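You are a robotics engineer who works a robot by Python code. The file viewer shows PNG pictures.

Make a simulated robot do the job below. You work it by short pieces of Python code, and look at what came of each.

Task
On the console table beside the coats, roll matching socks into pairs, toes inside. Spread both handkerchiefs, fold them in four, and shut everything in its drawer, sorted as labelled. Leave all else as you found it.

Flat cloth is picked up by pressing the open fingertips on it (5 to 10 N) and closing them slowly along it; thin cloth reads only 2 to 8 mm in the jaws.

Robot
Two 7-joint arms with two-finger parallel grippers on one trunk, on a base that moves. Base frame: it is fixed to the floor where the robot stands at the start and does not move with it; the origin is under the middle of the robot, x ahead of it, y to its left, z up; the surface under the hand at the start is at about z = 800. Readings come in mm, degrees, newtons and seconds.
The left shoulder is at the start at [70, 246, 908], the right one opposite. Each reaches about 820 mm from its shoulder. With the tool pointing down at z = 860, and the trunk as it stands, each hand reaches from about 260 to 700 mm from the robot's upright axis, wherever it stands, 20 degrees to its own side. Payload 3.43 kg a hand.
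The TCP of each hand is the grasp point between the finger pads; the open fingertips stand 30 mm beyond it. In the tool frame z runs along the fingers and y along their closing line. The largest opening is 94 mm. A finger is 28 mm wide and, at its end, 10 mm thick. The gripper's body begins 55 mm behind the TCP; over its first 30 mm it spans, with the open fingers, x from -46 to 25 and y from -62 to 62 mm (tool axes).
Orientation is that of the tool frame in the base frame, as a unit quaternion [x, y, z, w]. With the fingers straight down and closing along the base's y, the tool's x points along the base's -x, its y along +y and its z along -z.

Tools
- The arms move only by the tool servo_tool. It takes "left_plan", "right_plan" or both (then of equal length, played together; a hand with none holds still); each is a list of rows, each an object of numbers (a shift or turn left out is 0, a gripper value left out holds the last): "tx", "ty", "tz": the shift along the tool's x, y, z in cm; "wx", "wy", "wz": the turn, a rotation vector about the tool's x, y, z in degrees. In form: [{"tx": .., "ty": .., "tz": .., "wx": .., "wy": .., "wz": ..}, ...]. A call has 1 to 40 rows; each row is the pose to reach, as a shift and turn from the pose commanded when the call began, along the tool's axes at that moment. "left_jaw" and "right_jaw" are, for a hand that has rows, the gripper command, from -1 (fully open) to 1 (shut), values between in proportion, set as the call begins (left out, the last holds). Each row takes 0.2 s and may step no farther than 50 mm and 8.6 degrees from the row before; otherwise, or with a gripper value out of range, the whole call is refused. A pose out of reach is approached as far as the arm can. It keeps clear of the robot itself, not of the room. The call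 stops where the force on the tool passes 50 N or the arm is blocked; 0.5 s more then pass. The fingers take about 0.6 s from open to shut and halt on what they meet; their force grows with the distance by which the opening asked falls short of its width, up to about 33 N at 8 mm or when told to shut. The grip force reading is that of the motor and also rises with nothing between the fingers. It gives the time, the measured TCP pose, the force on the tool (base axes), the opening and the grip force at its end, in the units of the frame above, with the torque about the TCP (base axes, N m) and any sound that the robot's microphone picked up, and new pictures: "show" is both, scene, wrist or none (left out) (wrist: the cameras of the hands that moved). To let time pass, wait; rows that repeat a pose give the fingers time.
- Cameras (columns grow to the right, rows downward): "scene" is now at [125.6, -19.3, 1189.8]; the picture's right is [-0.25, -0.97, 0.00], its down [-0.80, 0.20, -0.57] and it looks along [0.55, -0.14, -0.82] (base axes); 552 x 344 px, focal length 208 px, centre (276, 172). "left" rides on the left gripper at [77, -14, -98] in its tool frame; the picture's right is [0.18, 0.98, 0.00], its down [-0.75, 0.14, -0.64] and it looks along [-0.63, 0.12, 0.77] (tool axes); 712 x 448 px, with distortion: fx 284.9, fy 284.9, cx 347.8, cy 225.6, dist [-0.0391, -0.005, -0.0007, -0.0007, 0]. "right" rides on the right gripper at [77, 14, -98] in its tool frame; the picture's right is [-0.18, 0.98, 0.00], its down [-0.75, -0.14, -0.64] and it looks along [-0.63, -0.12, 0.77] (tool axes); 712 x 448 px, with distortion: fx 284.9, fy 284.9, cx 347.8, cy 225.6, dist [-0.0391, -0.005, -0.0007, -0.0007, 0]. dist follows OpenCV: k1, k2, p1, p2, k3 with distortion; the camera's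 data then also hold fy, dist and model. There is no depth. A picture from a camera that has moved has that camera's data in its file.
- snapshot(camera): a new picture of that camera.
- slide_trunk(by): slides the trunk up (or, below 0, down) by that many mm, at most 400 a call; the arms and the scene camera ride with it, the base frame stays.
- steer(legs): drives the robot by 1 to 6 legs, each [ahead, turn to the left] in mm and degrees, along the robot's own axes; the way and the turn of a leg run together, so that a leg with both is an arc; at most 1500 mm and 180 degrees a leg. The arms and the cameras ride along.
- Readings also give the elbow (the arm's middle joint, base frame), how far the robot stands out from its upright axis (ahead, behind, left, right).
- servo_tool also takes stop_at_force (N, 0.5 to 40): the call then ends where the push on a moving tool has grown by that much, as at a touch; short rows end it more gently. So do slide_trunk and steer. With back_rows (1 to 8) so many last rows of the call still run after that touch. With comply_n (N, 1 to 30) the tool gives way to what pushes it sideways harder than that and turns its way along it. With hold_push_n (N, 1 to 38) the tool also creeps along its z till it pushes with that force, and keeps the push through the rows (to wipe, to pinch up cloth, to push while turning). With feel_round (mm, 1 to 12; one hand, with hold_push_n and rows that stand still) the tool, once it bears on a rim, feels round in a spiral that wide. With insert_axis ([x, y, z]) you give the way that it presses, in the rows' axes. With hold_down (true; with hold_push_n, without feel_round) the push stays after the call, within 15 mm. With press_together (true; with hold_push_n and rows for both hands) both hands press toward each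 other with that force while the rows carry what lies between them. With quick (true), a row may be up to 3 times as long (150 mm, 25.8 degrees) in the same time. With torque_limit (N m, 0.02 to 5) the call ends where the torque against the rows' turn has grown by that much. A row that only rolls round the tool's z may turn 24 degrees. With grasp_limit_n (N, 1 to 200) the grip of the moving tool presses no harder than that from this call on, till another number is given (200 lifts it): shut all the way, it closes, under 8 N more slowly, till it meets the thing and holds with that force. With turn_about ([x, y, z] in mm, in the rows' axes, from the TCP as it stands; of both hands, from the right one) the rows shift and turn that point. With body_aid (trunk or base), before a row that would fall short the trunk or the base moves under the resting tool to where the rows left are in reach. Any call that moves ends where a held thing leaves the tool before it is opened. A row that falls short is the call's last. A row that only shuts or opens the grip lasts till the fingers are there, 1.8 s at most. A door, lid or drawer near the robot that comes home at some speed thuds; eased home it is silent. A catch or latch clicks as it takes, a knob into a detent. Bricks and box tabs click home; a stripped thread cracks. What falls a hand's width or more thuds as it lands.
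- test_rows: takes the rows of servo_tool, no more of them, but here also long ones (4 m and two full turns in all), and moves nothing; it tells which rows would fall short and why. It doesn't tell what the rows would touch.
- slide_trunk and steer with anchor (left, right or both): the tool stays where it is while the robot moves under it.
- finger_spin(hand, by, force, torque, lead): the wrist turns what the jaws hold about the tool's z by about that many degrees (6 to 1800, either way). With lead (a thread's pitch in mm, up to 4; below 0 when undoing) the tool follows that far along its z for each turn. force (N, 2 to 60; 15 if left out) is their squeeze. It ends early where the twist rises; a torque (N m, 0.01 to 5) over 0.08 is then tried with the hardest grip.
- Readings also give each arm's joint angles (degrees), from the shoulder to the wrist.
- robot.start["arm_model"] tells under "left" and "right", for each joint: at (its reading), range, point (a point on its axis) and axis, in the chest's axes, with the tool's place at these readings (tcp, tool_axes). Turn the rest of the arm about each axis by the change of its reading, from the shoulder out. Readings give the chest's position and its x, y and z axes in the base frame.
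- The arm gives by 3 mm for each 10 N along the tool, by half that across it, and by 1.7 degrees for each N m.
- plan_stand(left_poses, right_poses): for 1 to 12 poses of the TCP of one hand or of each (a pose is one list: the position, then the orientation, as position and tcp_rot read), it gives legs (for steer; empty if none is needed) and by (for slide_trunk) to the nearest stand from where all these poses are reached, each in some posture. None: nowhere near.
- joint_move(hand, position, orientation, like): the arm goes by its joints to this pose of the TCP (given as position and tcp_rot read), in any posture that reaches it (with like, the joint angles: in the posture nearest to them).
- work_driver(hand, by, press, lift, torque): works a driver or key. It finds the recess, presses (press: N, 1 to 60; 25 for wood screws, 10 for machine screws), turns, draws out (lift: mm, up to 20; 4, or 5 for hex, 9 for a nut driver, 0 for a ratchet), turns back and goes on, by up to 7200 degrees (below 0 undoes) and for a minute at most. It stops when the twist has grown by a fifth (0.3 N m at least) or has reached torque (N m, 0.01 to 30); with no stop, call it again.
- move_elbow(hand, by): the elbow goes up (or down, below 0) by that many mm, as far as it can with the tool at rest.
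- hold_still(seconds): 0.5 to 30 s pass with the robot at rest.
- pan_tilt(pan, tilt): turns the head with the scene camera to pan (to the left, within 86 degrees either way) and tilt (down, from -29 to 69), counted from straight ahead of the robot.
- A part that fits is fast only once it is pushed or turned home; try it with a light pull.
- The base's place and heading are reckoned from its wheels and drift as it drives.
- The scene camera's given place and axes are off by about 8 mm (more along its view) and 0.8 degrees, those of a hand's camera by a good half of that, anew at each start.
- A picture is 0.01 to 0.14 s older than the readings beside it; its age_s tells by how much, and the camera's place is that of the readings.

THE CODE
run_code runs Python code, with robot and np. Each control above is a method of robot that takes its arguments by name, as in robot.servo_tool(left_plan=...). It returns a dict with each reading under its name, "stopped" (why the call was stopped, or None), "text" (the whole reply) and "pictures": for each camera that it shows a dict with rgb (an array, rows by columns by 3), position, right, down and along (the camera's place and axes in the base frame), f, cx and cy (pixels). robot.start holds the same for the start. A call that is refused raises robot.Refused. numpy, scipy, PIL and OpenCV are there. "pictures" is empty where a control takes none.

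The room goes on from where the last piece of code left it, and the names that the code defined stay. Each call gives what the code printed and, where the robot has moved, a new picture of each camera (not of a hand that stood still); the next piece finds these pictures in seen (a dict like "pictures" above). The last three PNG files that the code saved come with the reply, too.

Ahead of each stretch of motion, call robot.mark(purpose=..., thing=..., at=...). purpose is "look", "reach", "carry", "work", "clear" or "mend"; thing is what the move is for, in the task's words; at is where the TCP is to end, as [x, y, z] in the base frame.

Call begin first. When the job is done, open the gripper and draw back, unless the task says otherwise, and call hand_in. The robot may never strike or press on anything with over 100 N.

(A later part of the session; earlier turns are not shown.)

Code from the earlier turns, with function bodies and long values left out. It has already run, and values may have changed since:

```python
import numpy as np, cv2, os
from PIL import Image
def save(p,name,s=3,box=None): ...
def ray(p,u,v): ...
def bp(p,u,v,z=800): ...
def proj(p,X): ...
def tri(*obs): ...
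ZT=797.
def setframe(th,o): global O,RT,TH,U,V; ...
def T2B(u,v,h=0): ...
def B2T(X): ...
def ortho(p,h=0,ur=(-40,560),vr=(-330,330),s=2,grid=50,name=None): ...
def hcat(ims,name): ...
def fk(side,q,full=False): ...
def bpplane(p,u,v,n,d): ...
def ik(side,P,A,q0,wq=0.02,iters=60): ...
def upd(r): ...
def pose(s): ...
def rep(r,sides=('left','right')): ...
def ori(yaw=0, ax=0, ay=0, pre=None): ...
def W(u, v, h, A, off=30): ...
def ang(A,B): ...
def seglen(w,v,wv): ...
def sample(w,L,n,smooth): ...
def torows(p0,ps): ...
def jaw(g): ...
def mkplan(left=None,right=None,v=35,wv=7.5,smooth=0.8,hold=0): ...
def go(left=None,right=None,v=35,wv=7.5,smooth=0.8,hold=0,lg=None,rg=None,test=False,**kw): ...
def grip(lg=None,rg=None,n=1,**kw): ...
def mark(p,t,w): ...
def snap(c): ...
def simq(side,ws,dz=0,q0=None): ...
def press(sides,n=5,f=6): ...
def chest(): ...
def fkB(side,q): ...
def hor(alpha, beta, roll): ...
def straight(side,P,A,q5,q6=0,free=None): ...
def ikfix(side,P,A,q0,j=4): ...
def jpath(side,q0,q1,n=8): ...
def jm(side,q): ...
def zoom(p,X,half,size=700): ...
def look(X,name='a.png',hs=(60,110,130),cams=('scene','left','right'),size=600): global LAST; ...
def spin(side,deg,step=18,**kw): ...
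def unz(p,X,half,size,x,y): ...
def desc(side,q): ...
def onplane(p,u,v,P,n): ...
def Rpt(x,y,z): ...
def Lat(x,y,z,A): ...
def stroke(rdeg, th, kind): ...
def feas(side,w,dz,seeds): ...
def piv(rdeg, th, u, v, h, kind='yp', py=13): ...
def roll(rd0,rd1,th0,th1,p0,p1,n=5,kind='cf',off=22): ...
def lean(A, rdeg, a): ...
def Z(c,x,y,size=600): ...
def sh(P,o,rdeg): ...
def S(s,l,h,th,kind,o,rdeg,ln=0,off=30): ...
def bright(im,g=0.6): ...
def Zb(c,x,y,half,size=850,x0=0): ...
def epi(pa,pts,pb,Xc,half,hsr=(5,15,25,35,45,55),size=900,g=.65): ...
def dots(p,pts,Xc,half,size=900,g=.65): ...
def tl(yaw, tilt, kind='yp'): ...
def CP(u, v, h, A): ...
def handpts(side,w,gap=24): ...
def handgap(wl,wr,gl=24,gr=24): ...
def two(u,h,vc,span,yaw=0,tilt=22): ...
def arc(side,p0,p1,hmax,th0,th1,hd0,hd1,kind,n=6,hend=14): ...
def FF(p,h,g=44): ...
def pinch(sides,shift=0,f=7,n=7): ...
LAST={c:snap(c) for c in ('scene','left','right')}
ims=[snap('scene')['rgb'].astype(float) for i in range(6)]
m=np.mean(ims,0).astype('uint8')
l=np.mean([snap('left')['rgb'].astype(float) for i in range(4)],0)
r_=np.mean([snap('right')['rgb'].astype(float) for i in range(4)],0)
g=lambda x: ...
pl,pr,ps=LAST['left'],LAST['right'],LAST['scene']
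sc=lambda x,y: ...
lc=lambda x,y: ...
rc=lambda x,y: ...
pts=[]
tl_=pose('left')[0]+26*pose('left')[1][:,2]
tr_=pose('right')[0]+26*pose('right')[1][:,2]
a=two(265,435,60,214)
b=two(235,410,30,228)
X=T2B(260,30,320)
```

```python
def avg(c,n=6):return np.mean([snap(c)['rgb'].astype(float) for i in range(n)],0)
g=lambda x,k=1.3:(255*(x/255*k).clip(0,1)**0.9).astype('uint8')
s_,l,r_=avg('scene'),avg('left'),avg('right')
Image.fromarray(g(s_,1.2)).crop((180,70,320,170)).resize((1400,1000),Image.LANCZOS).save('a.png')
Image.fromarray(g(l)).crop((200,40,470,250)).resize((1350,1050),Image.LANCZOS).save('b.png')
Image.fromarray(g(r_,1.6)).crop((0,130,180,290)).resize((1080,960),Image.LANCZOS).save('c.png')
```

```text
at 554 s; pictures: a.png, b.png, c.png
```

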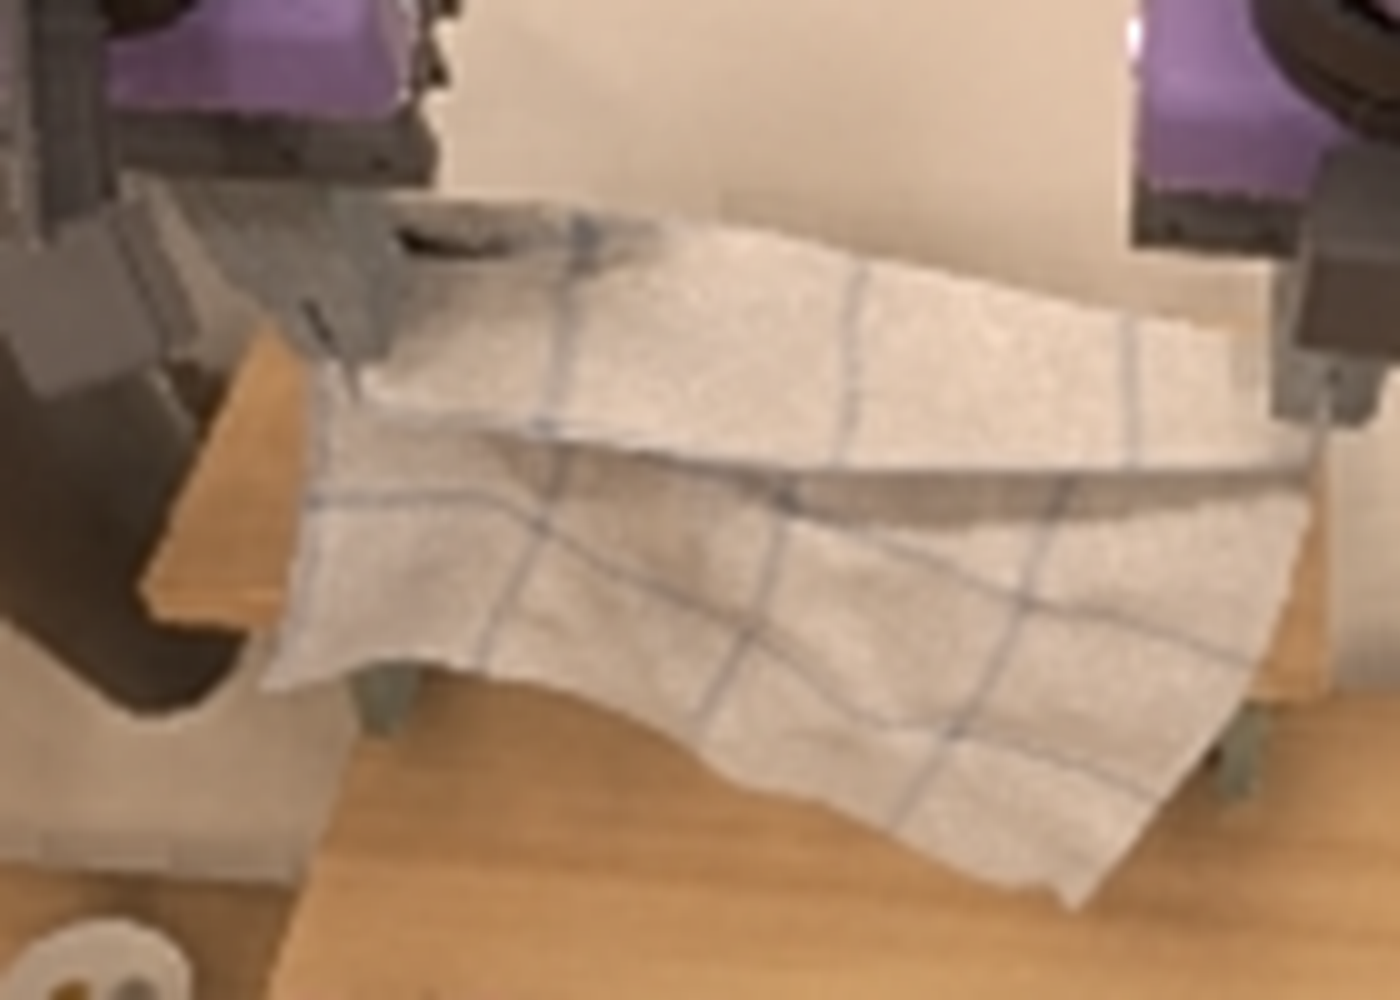

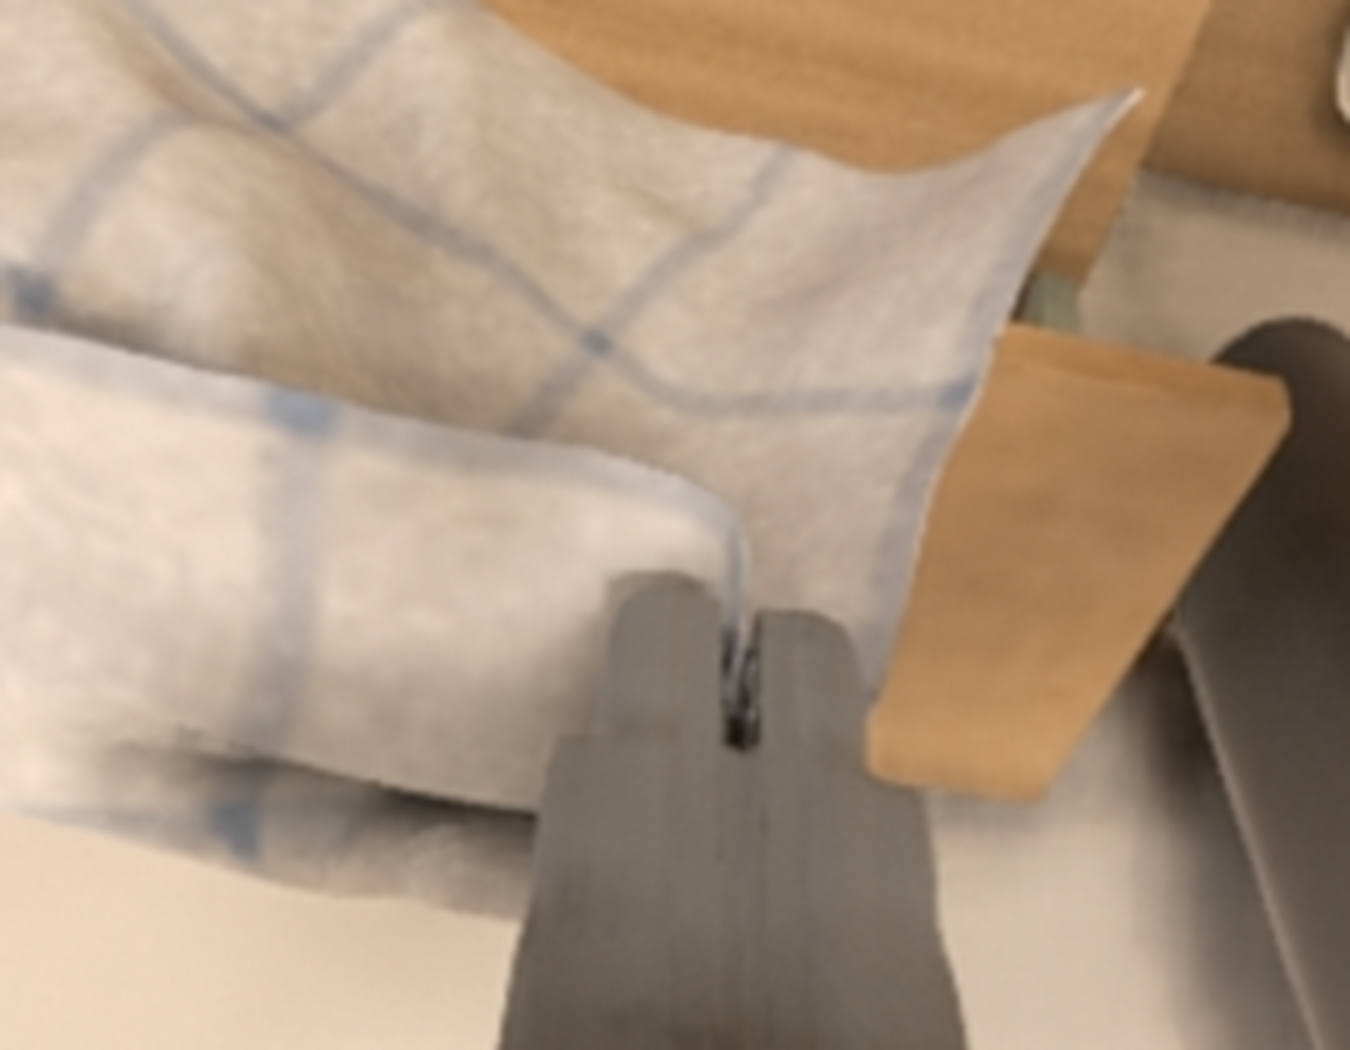

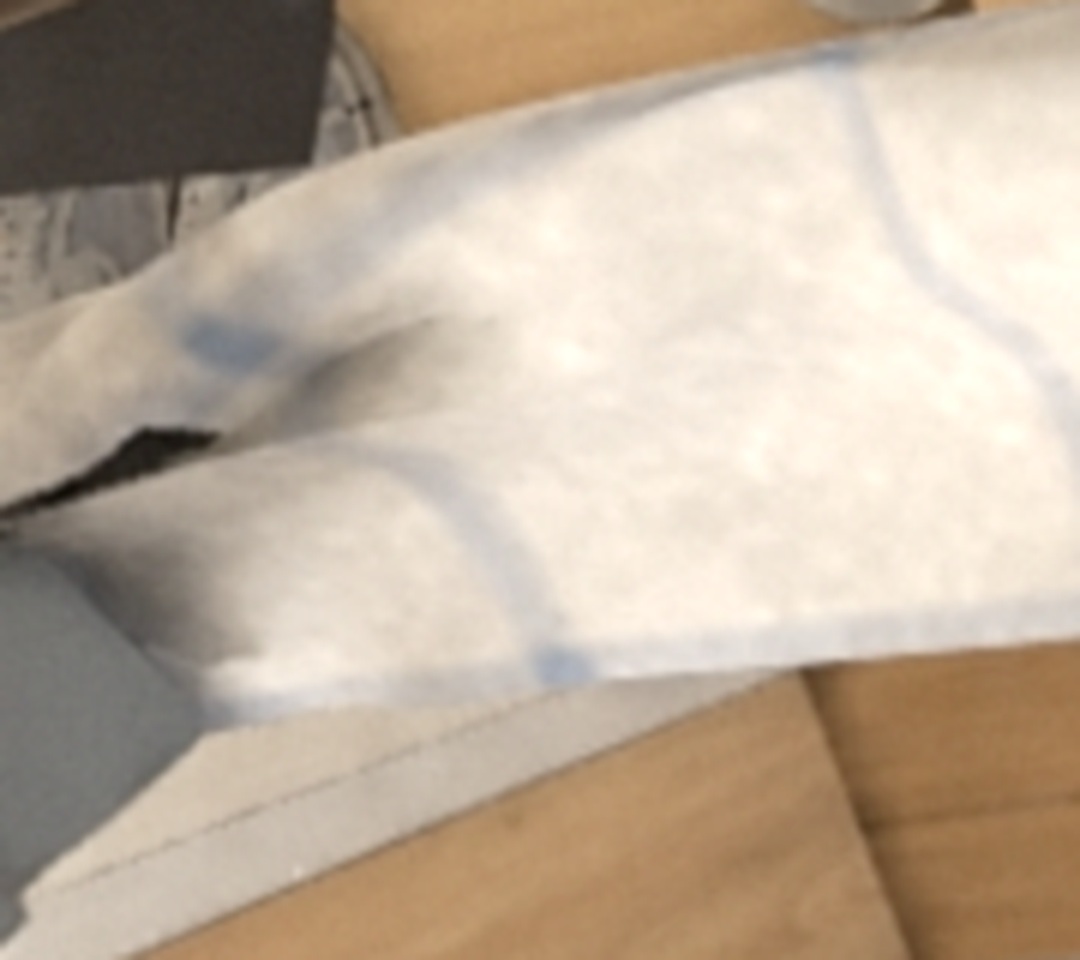

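```python
print([j['range'] for j in robot.start['arm_model']['left']['joints']] if 'joints' in robot.start['arm_model']['left'] else robot.start['arm_model']['left'])
for tt in (0,-15,-30):
    a=two(245,350,20,228,tilt=(22+tt)/2);b=two(250,300,14,228,tilt=tt)
    print(tt);simq('left',[a[0],b[0]]);simq('right',[a[1],b[1]])
```

```text
{'at': [151.16, -3.69, 14.19, 82.61, 19.26, -81.13, 38.84], 'range': [[-66.0, 170.0], [-23.0, 147.0], [-147.0, 147.0], [2.0, 144.0], [-164.0, 164.0], [-164.0, 164.0], [-172.0, 172.0]], 'point': [[69.9, 177.1, 0.1], [69.9, 246.4, 0.1], [111.7, 240.8, 76.0], [234.2, 220.5, 238.9], [341.1, 192.7, 227.4], [545.0, 135.6, 144.4], [545.1, 135.6, 89.4]], 'axis': [[0.0, -1.0, 0.0001], [-0.876, 0.0, 0.4823], [-0.4813, 0.0642, -0.8742], [0.2448, 0.9675, -0.0637], [-0.8966, 0.2509, 0.3649], [-0.5432, -0.6746, 0.4998], [-0.0009, 0.0002, 1.0]], 'slides': [False, False, False, False, False, False, False], 'tcp': [545.2, 135.6, -45.6], 'tool_axes': [[-1.0, -0.0004, -0.0009], [-0.0004, 1.0, -0.0002], [0.0009, -0.0002, -1.0]]}
0
left [ 115   45   81   99  -45 -109   88] err 0 0 elbow [ -2.6 386.  523.5] wrist [215.  134.  567.2]
left [ 110   41   78   93  -39 -110   87] err 0 0 elbow [ 16.9 369.4 508. ] wrist [250. 128. 519.]
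right [109  25  89  91  59 111  30] err 0 0 elbow [  49.  -386.5  519.8] wrist [207.4 -94.  566.1]
right [103  22  86  82  64 112  23] err 0 0 elbow [  60.5 -373.2  494.9] wrist [ 254.3 -100.   519.3]
-15
left [ 115   41   79   92  -36 -114   87] err 0 0 elbow [  8.6 370.2 527.8] wrist [243.5 134.  569.3]
left [ 111   34   73   80  -19 -123   87] err 0 0 elbow [ 34.2 339.5 514.4] wrist [295.  128.  514.7]
right [109  22  88  83  64 115  23] err 0 0 elbow [  53.5 -371.9  521. ] wrist [235.9 -94.  569.1]
right [104  18  83  72  71 124  11] err 0 0 elbow [  65.5 -351.3  497.8] wrist [ 287.5 -100.   516.1]
-30
left [ 117   40   77   91  -26 -120   90] err 0 0 elbow [  8.6 366.5 533.9] wrist [248.2 134.  569.3]
left [ 110   23   65   62    6 -141   91] err 0 0 elbow [ 55.8 290.8 514.7] wrist [348.9 128.  495.8]
right [109  21  87  82  68 121  20] err 0 0 elbow [  53.9 -369.2  522.2] wrist [240.6 -94.  569.3]
right [105   7  73  51  76 140 -10] err 0 0 elbow [  71.8 -299.2  498.4] wrist [ 342.2 -100.   499. ]
at 554 s; pictures: none, as the robot has not moved
```

```python
a=two(245,370,22,229,tilt=-2);b=two(255,325,14,230,tilt=-27)
mark('work','white handkerchief: spread',b[0])
go([a[0],b[0]],[a[1],b[1]],v=35,wv=8)
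X=T2B(260,14,240)
look(X,hs=(75,220,220))
```

```text
t 555.7 stopped: None
  left T [257.  128.  357.4] tip [243.7 128.  330.5] F [-0.5  0.9 -0.2] gap 2.2 gf 17.0 q [ 113   24   66   63    4 -141   91]
  right T [ 256.3 -101.5  356.4] tip [ 243.5 -101.7  329.3] F [ 0.4  0.4 -1.7] gap 1.8 gf 20.2 q [108   7  74  51  75 141 -11]
at 557 s; pictures: scene, right, left, a.png
```

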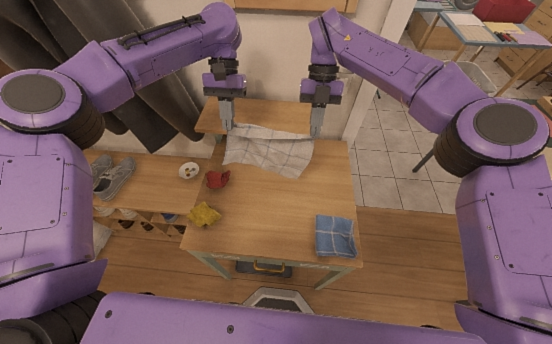

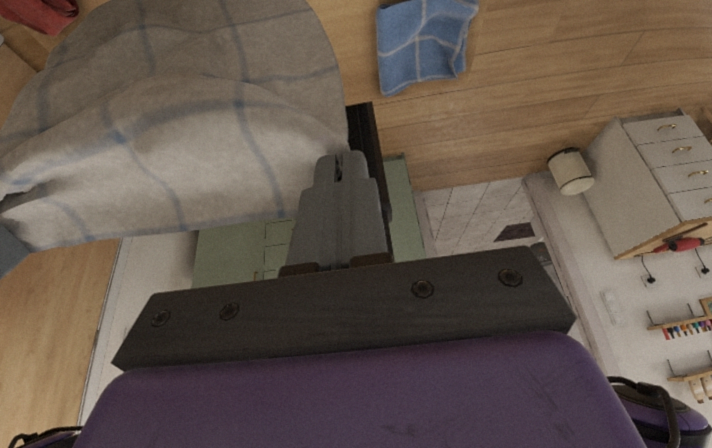

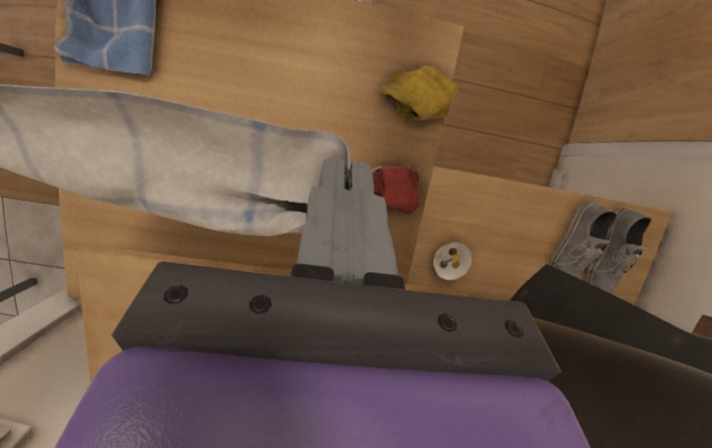

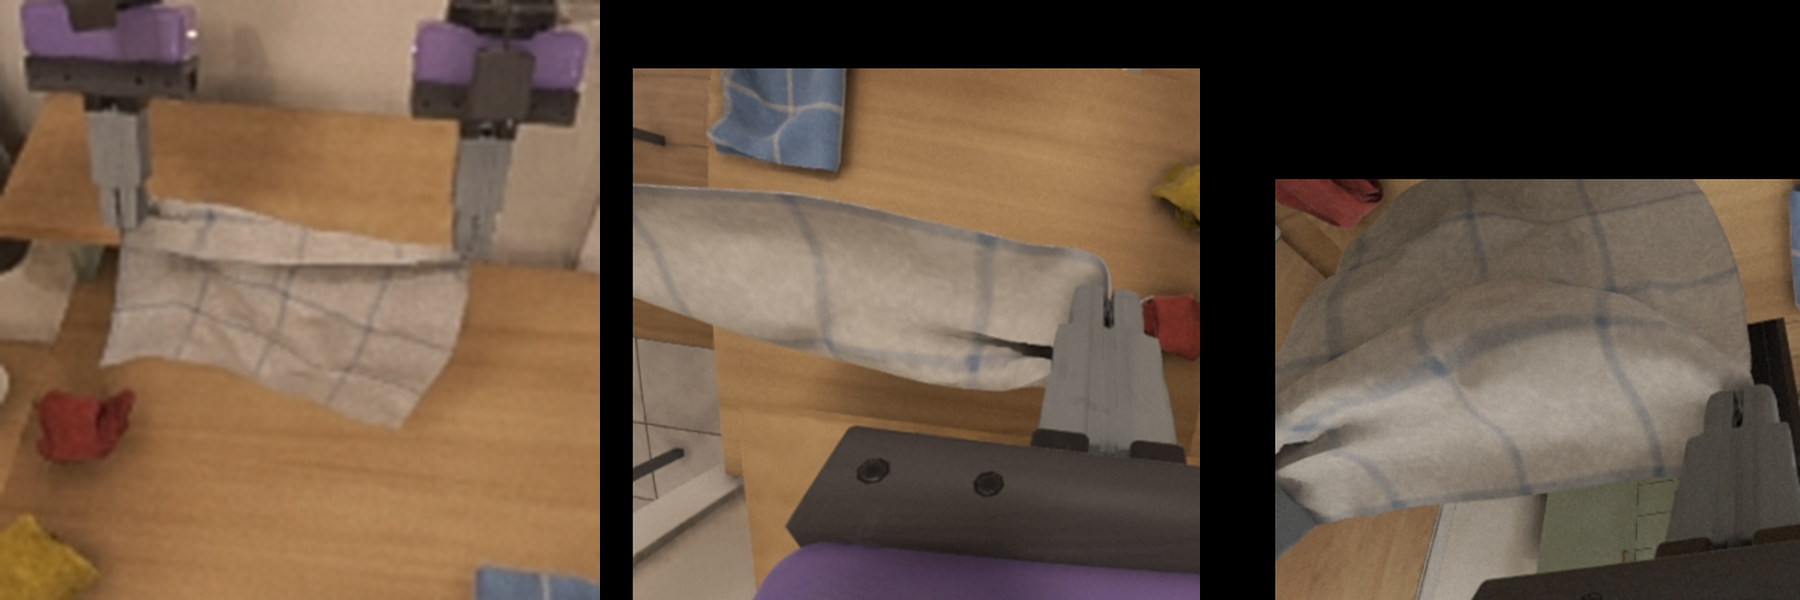

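```python
P=[two(280,305,14,229,tilt=-3),two(300,270,14,228,tilt=20),two(275,225,14,228),two(185,118,14,228)]
mark('work','white handkerchief: lay it out',P[-1][0])
go([p[0] for p in P],[p[1] for p in P],v=30,wv=8)
X=T2B(250,14,50)
look(X,hs=(70,220,220))
```

```text
t 560.1 stopped: None
  left T [183.2 128.5 149.8] tip [194.2 128.5 121.9] F [-0.1  0.4  0.4] gap 2.2 gf 17.1 q [  92   55   69  124 -100  -80  102]
  right T [184.4 -99.7 149.7] tip [196.6 -99.6 122.3] F [ 0.4 -0.5  0.7] gap 1.8 gf 20.1 q [ 86  32  76 115  29  90  64]
at 561 s; pictures: scene, right, left, a.png
```

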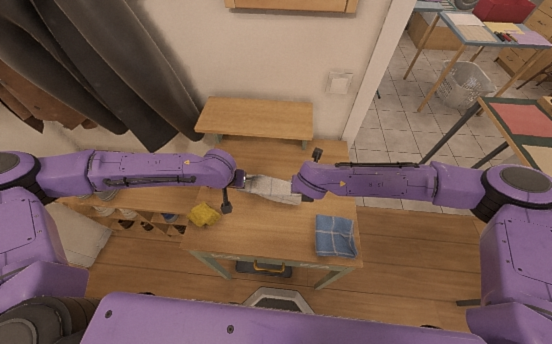

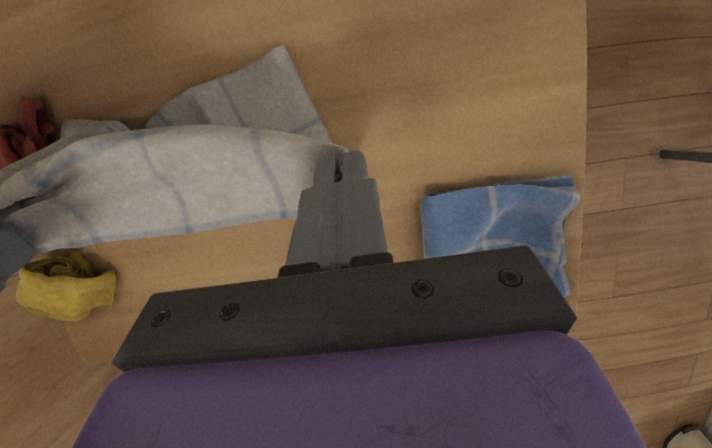

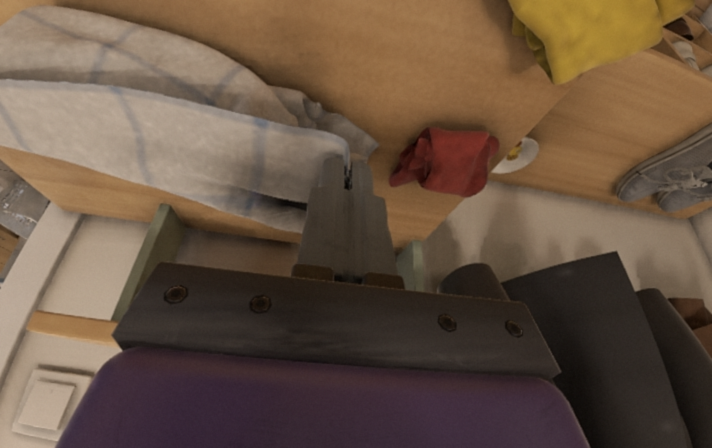

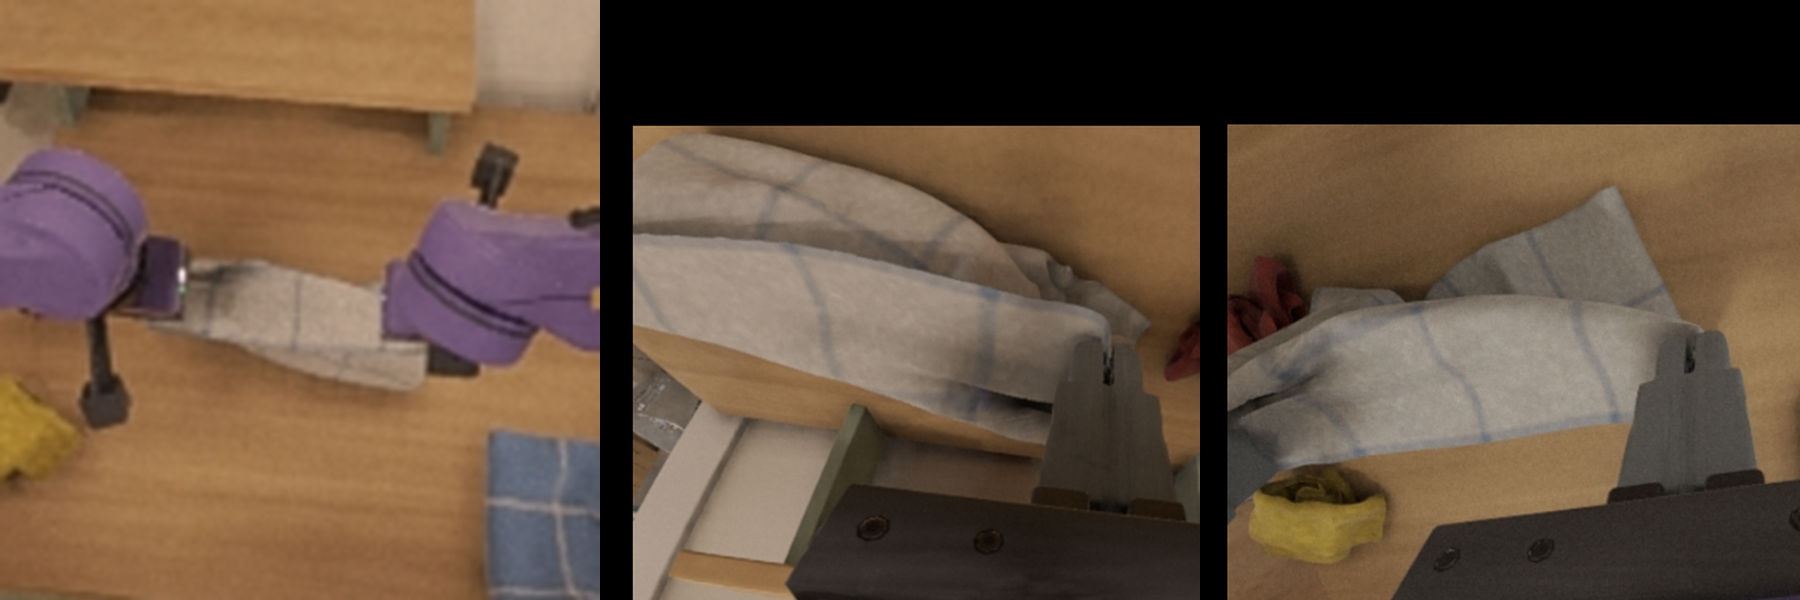

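```python
P=[two(115,55,14,228),two(85,22,14,228),two(70,9,14,228)]
mark('work','white handkerchief: lay it out',P[-1][0])
go([p[0] for p in P],[p[1] for p in P],v=28,wv=8)
X=T2B(170,14,10)
look(X,hs=(70,220,220))
```

```text
t 562.9 stopped: None
  left T [ 70.9 128.8  40.6] tip [ 81.9 128.7  12.7] F [ 0.2 -0.5  0.7] gap 2.2 gf 17.0 q [  76   56   58  132 -130  -79  120]
  right T [  69.6 -100.7   39.9] tip [  81.7 -100.9   12.5] F [0.7 0.4 1.2] gap 1.8 gf 20.0 q [ 74  28  62 122   6  92  84]
at 563 s; pictures: scene, right, left, a.png
```

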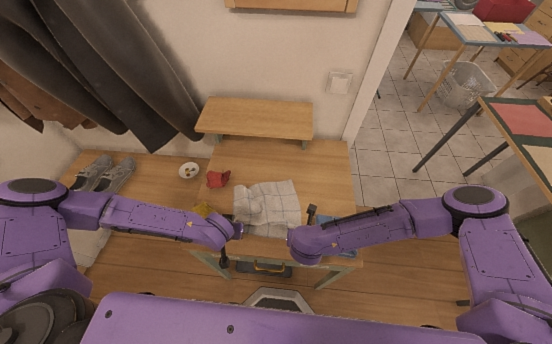

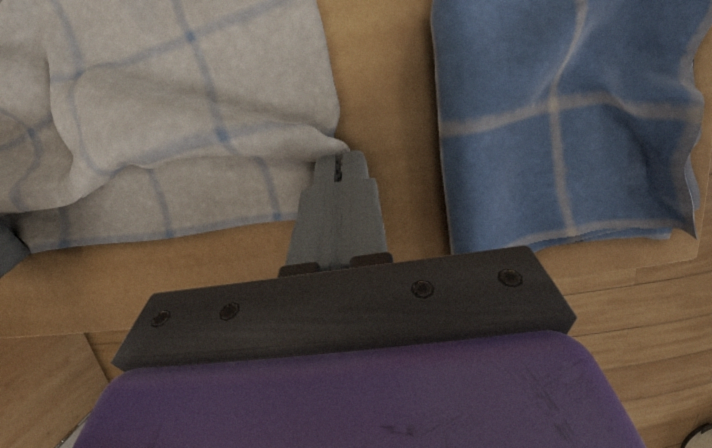

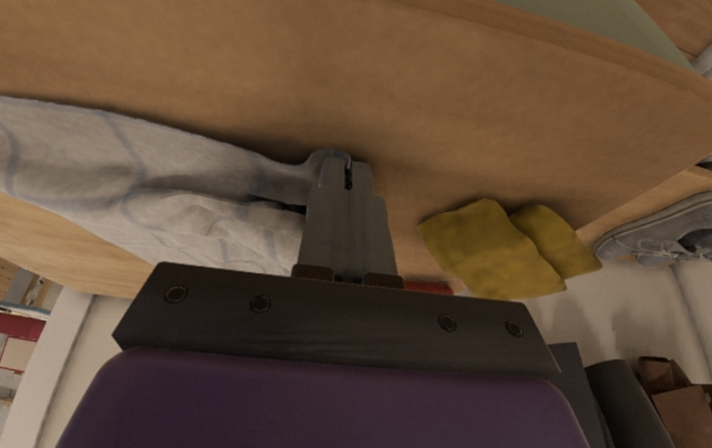

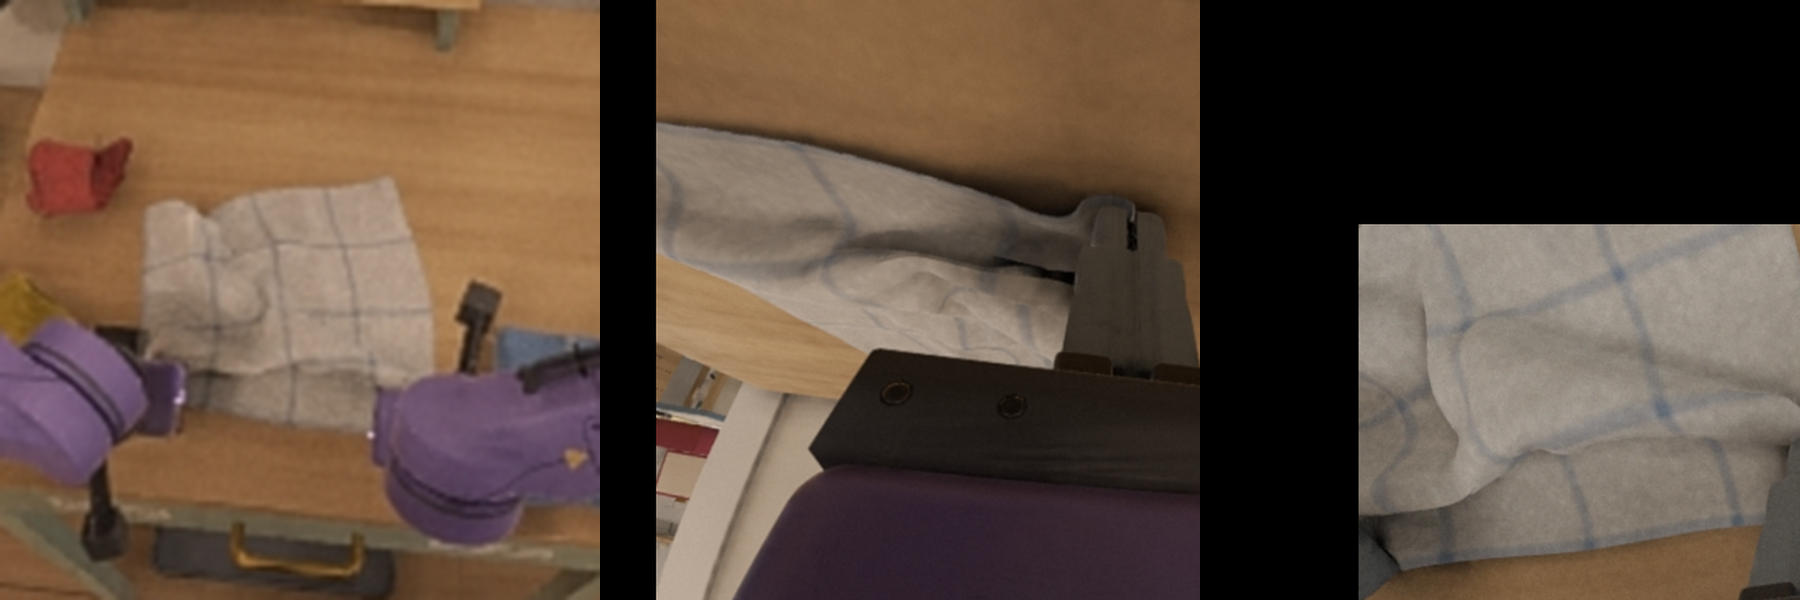

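```python
w=CP(52,135,62,tl(0,14,'yp'))
mark('mend','white handkerchief: free the caught hem',w)
grip(lg=26,n=2)
go([CP(64,130,25,tl(0,22,'yp')),w],v=25)
X=T2B(110,115,10)
look(X,hs=(45,130,130))
```

```text
t 563.9 stopped: None
  left T [ 70.2 129.   40.2] tip [ 81.5 129.   12.4] F [ 0.1 -0.3  0.6] gap 26.1 gf 0.1 q [  76   56   58  133 -130  -79  120]
t 565.3 stopped: None
  left T [ 57.  134.4  93.5] tip [ 64.1 134.6  64.3] F [ 0.2 -0.  -0.6] gap 26.1 gf 0.0 q [  85   60   60  139 -109  -83  113]
at 565 s; pictures: scene, left, a.png
```

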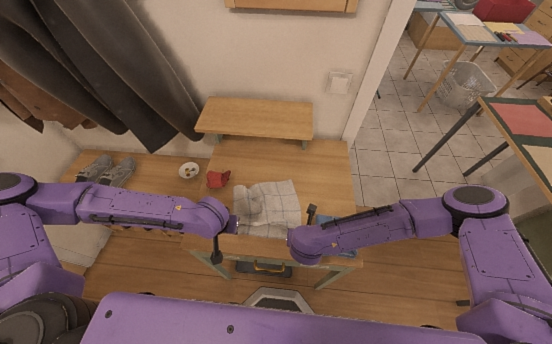

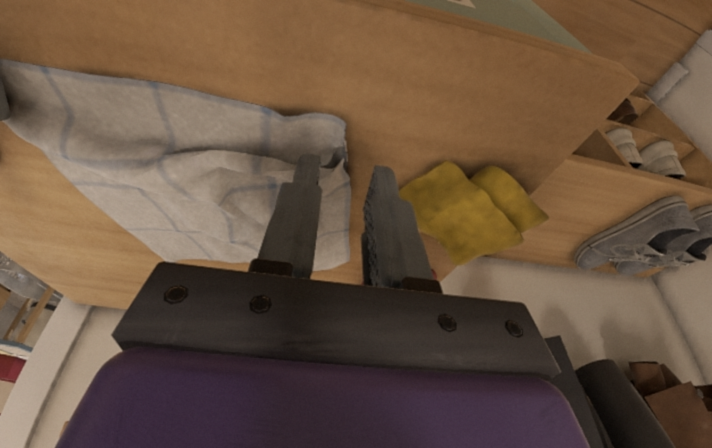

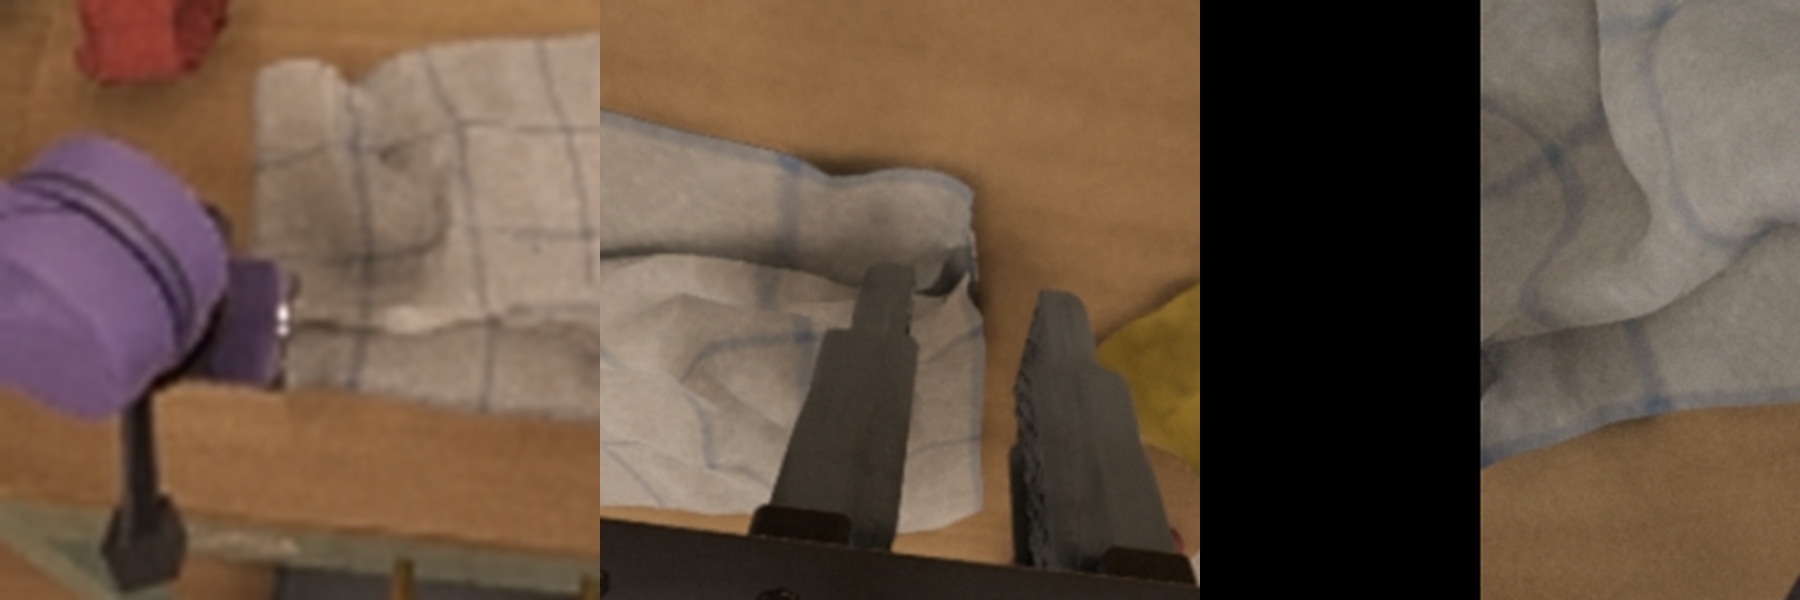

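```python
s_,l,r_=avg('scene'),avg('left'),avg('right')
Image.fromarray(g(l,1.5)).crop((220,80,400,280)).resize((1080,1200),Image.LANCZOS).save('a.png')
Image.fromarray(g(r_,1.6)).crop((0,100,200,300)).resize((1000,1000),Image.LANCZOS).save('b.png')
pl=dict(LAST['left']);pl['rgb']=g(l,1.5)
i1,_=ortho(pl,h=10,ur=(20,300),vr=(-60,200),s=3,grid=20)
ps=dict(LAST['scene']);ps['rgb']=g(s_,1.2)
i2,_=ortho(ps,h=8,ur=(20,340),vr=(-140,200),s=2.6,grid=20)
hcat([i1,i2],'c.png')
```

```text
at 565 s; pictures: a.png, b.png, c.png
```

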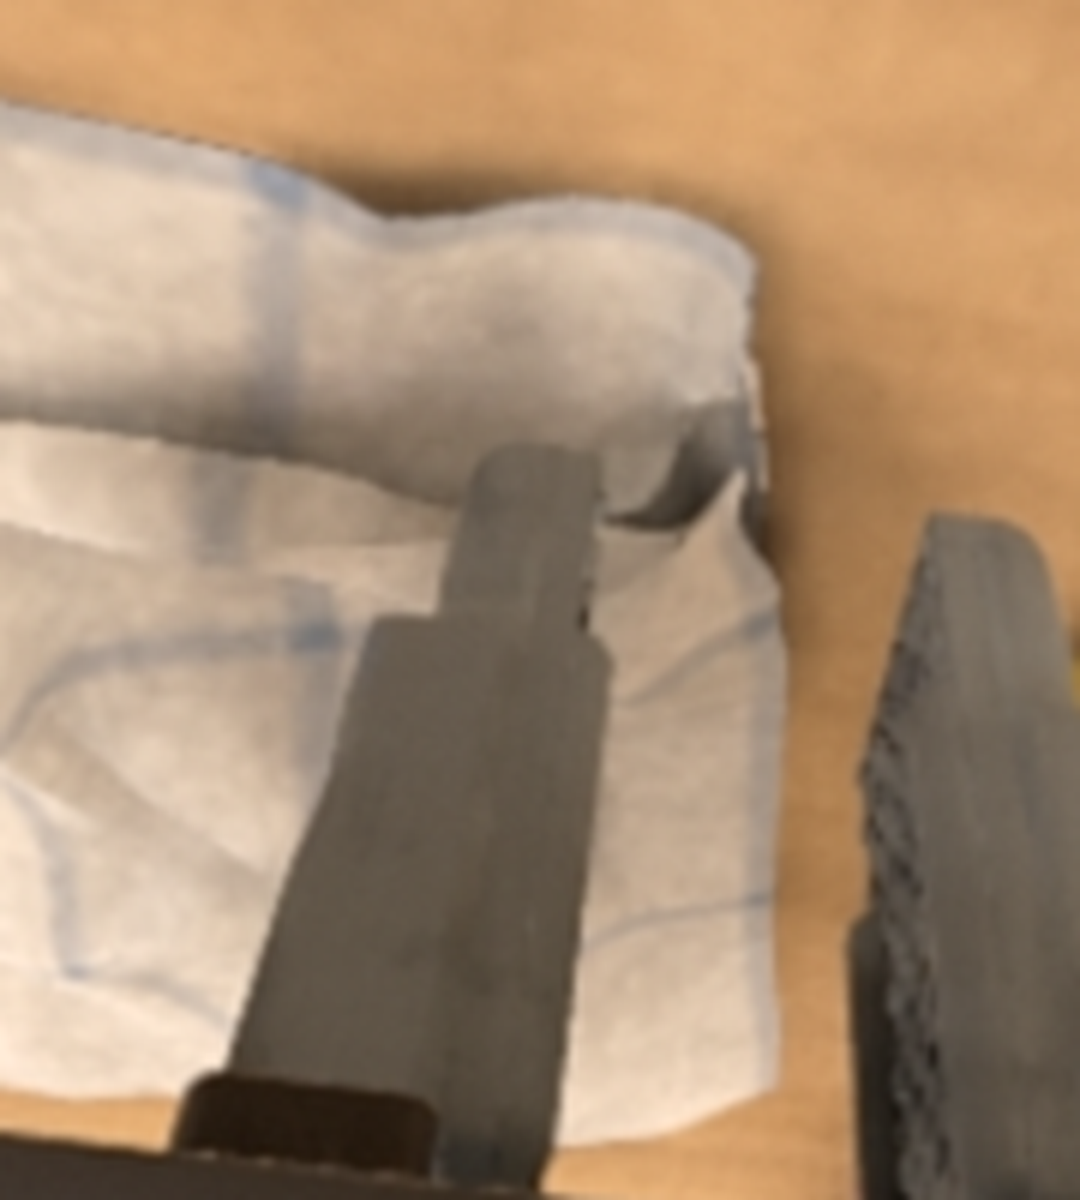

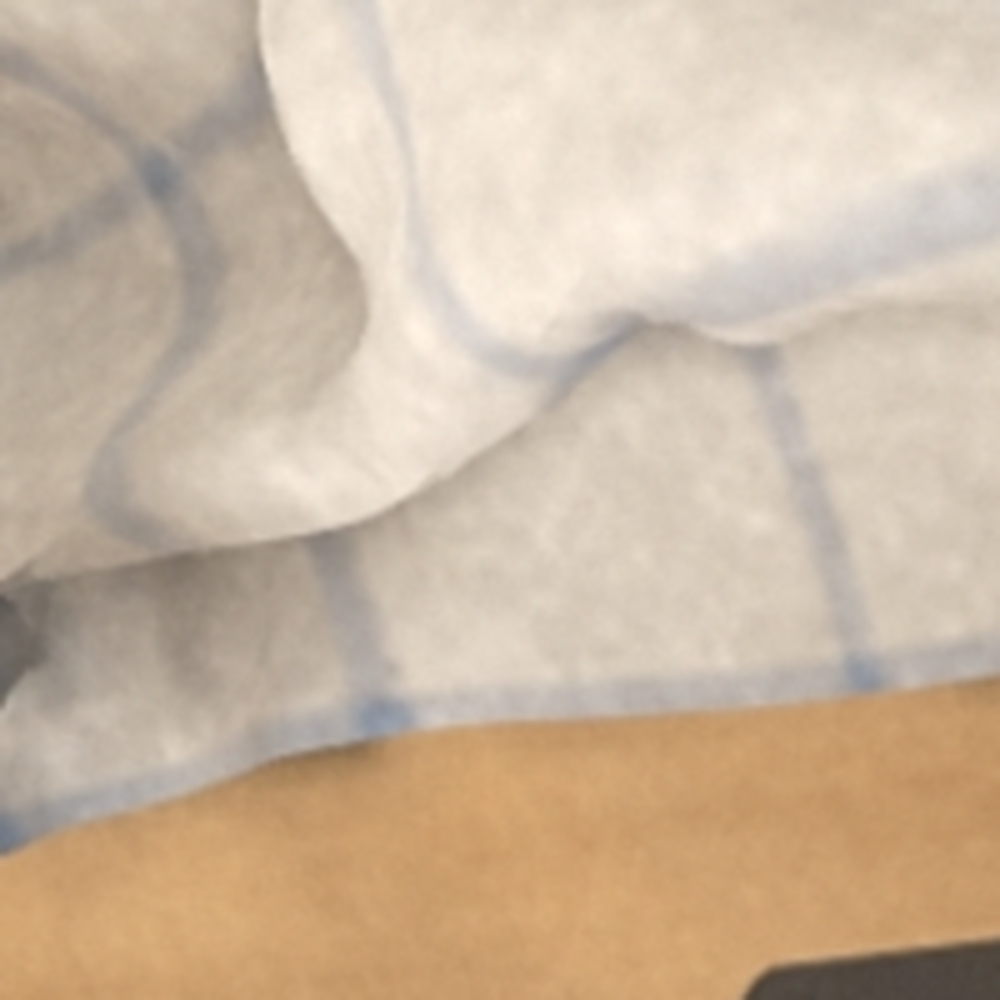

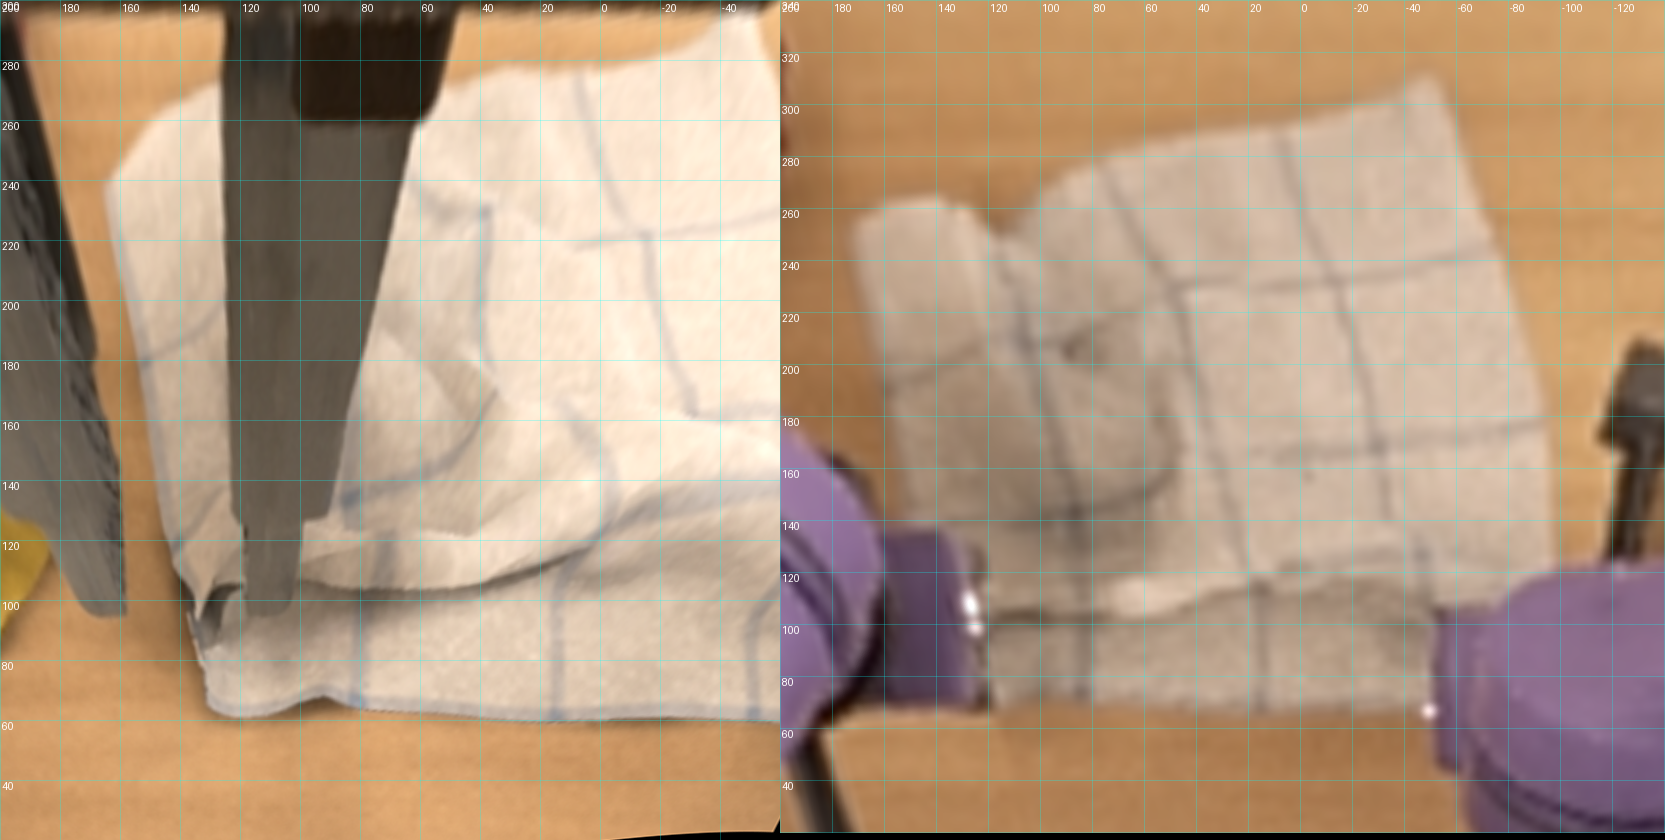

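```python
pl,pr=LAST['left'],LAST['right']
lc=lambda x,y:(pl,220+x/6,80+y/6)
rc=lambda x,y:(pr,x/5,100+y/5)
print('cam',B2T(np.array(pl['position'])),B2T(np.array(pr['position'])))
for n,obs in dict(h1=[lc(275,178),rc(385,718)],c1=[lc(745,265),rc(0,835)],c2=[lc(745,400),rc(0,835)],c3=[lc(600,210),rc(0,835)],k=[lc(400,225),rc(270,745)],x=[lc(315,635),rc(155,175)],dk=[lc(700,410),rc(15,690)]).items():
    Xp,e=tri(*obs);print(n,B2T(Xp),np.round(e,1))
for x,y in [(745,265),(745,400),(740,480),(700,410),(620,520),(780,590)]:
    print((x,y),[tuple(B2T(bp(*lc(x,y),z=ZT+h))[:2]) for h in (5,15,25)])
```

```text
cam [-40.4 119.5 169.9] [ 101.7 -114.   160.3]
h1 [71.8 80.4  4.4] [2. 2.]
c1 [ 65.9 131.8  17.5] [4.2 4.2]
c2 [ 71.1 131.3  22.8] [2.3 2.3]
c3 [ 64.1 118.   22.5] [8.4 8.4]
k [71.7 94.5  8.9] [1.9 1.9]
x [142.2  82.6   4.5] [1.7 1.7]
dk [ 85.7 129.   12.4] [1.3 1.3]
(745, 265) [(np.float64(69.57921615605761), np.float64(130.77316407807126)), (np.float64(62.91017553972836), np.float64(130.0904878243829)), (np.float64(56.241134923399095), np.float64(129.40781157069455))]
(745, 400) [(np.float64(87.53122379298571), np.float64(133.8891072644303)), (np.float64(79.77352291971724), np.float64(133.01747144819743)), (np.float64(72.01582204644872), np.float64(132.14583563196456))]
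(740, 480) [(np.float64(99.63980616262431), np.float64(135.36189456727692)), (np.float64(91.14780678301025), np.float64(134.4009447848314)), (np.float64(82.65580740339612), np.float64(133.43999500238587))]
(700, 410) [(np.float64(90.10339900922942), np.float64(128.89318303186002)), (np.float64(82.18971419319293), np.float64(128.3245141187545)), (np.float64(74.27602937715649), np.float64(127.75584520564902))]
(620, 520) [(np.float64(109.35671046811284), np.float64(121.50507185789894)), (np.float64(100.2754506697305), np.float64(121.3844387952459)), (np.float64(91.19419087134821), np.float64(121.26380573259287))]
(780, 590) [(np.float64(116.93222180273098), np.float64(143.70014965240105)), (np.float64(107.39156168084241), np.float64(142.23354461918996)), (np.float64(97.85090155895384), np.float64(140.7669395859789))]
at 565 s; pictures: none, as the robot has not moved
```

```python
w=W(70,130,7,tl(0,0,'yp'))
mark('mend','white handkerchief: take the left corner alone',w)
go([W(66,131,40,tl(0,4,'yp')),w],v=22,lg=28)
X=T2B(75,125,10)
look(X,hs=(45,90,130))
```

```text
t 566.8 stopped: None
  left T [ 70.5 129.9  36.8] tip [ 70.7 129.8   6.8] F [-0.1  0.2 -0.1] gap 29.2 gf 0.0 q [ 80  53  62 123 -96 -75 100]
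at 567 s; pictures: scene, left, a.png
```

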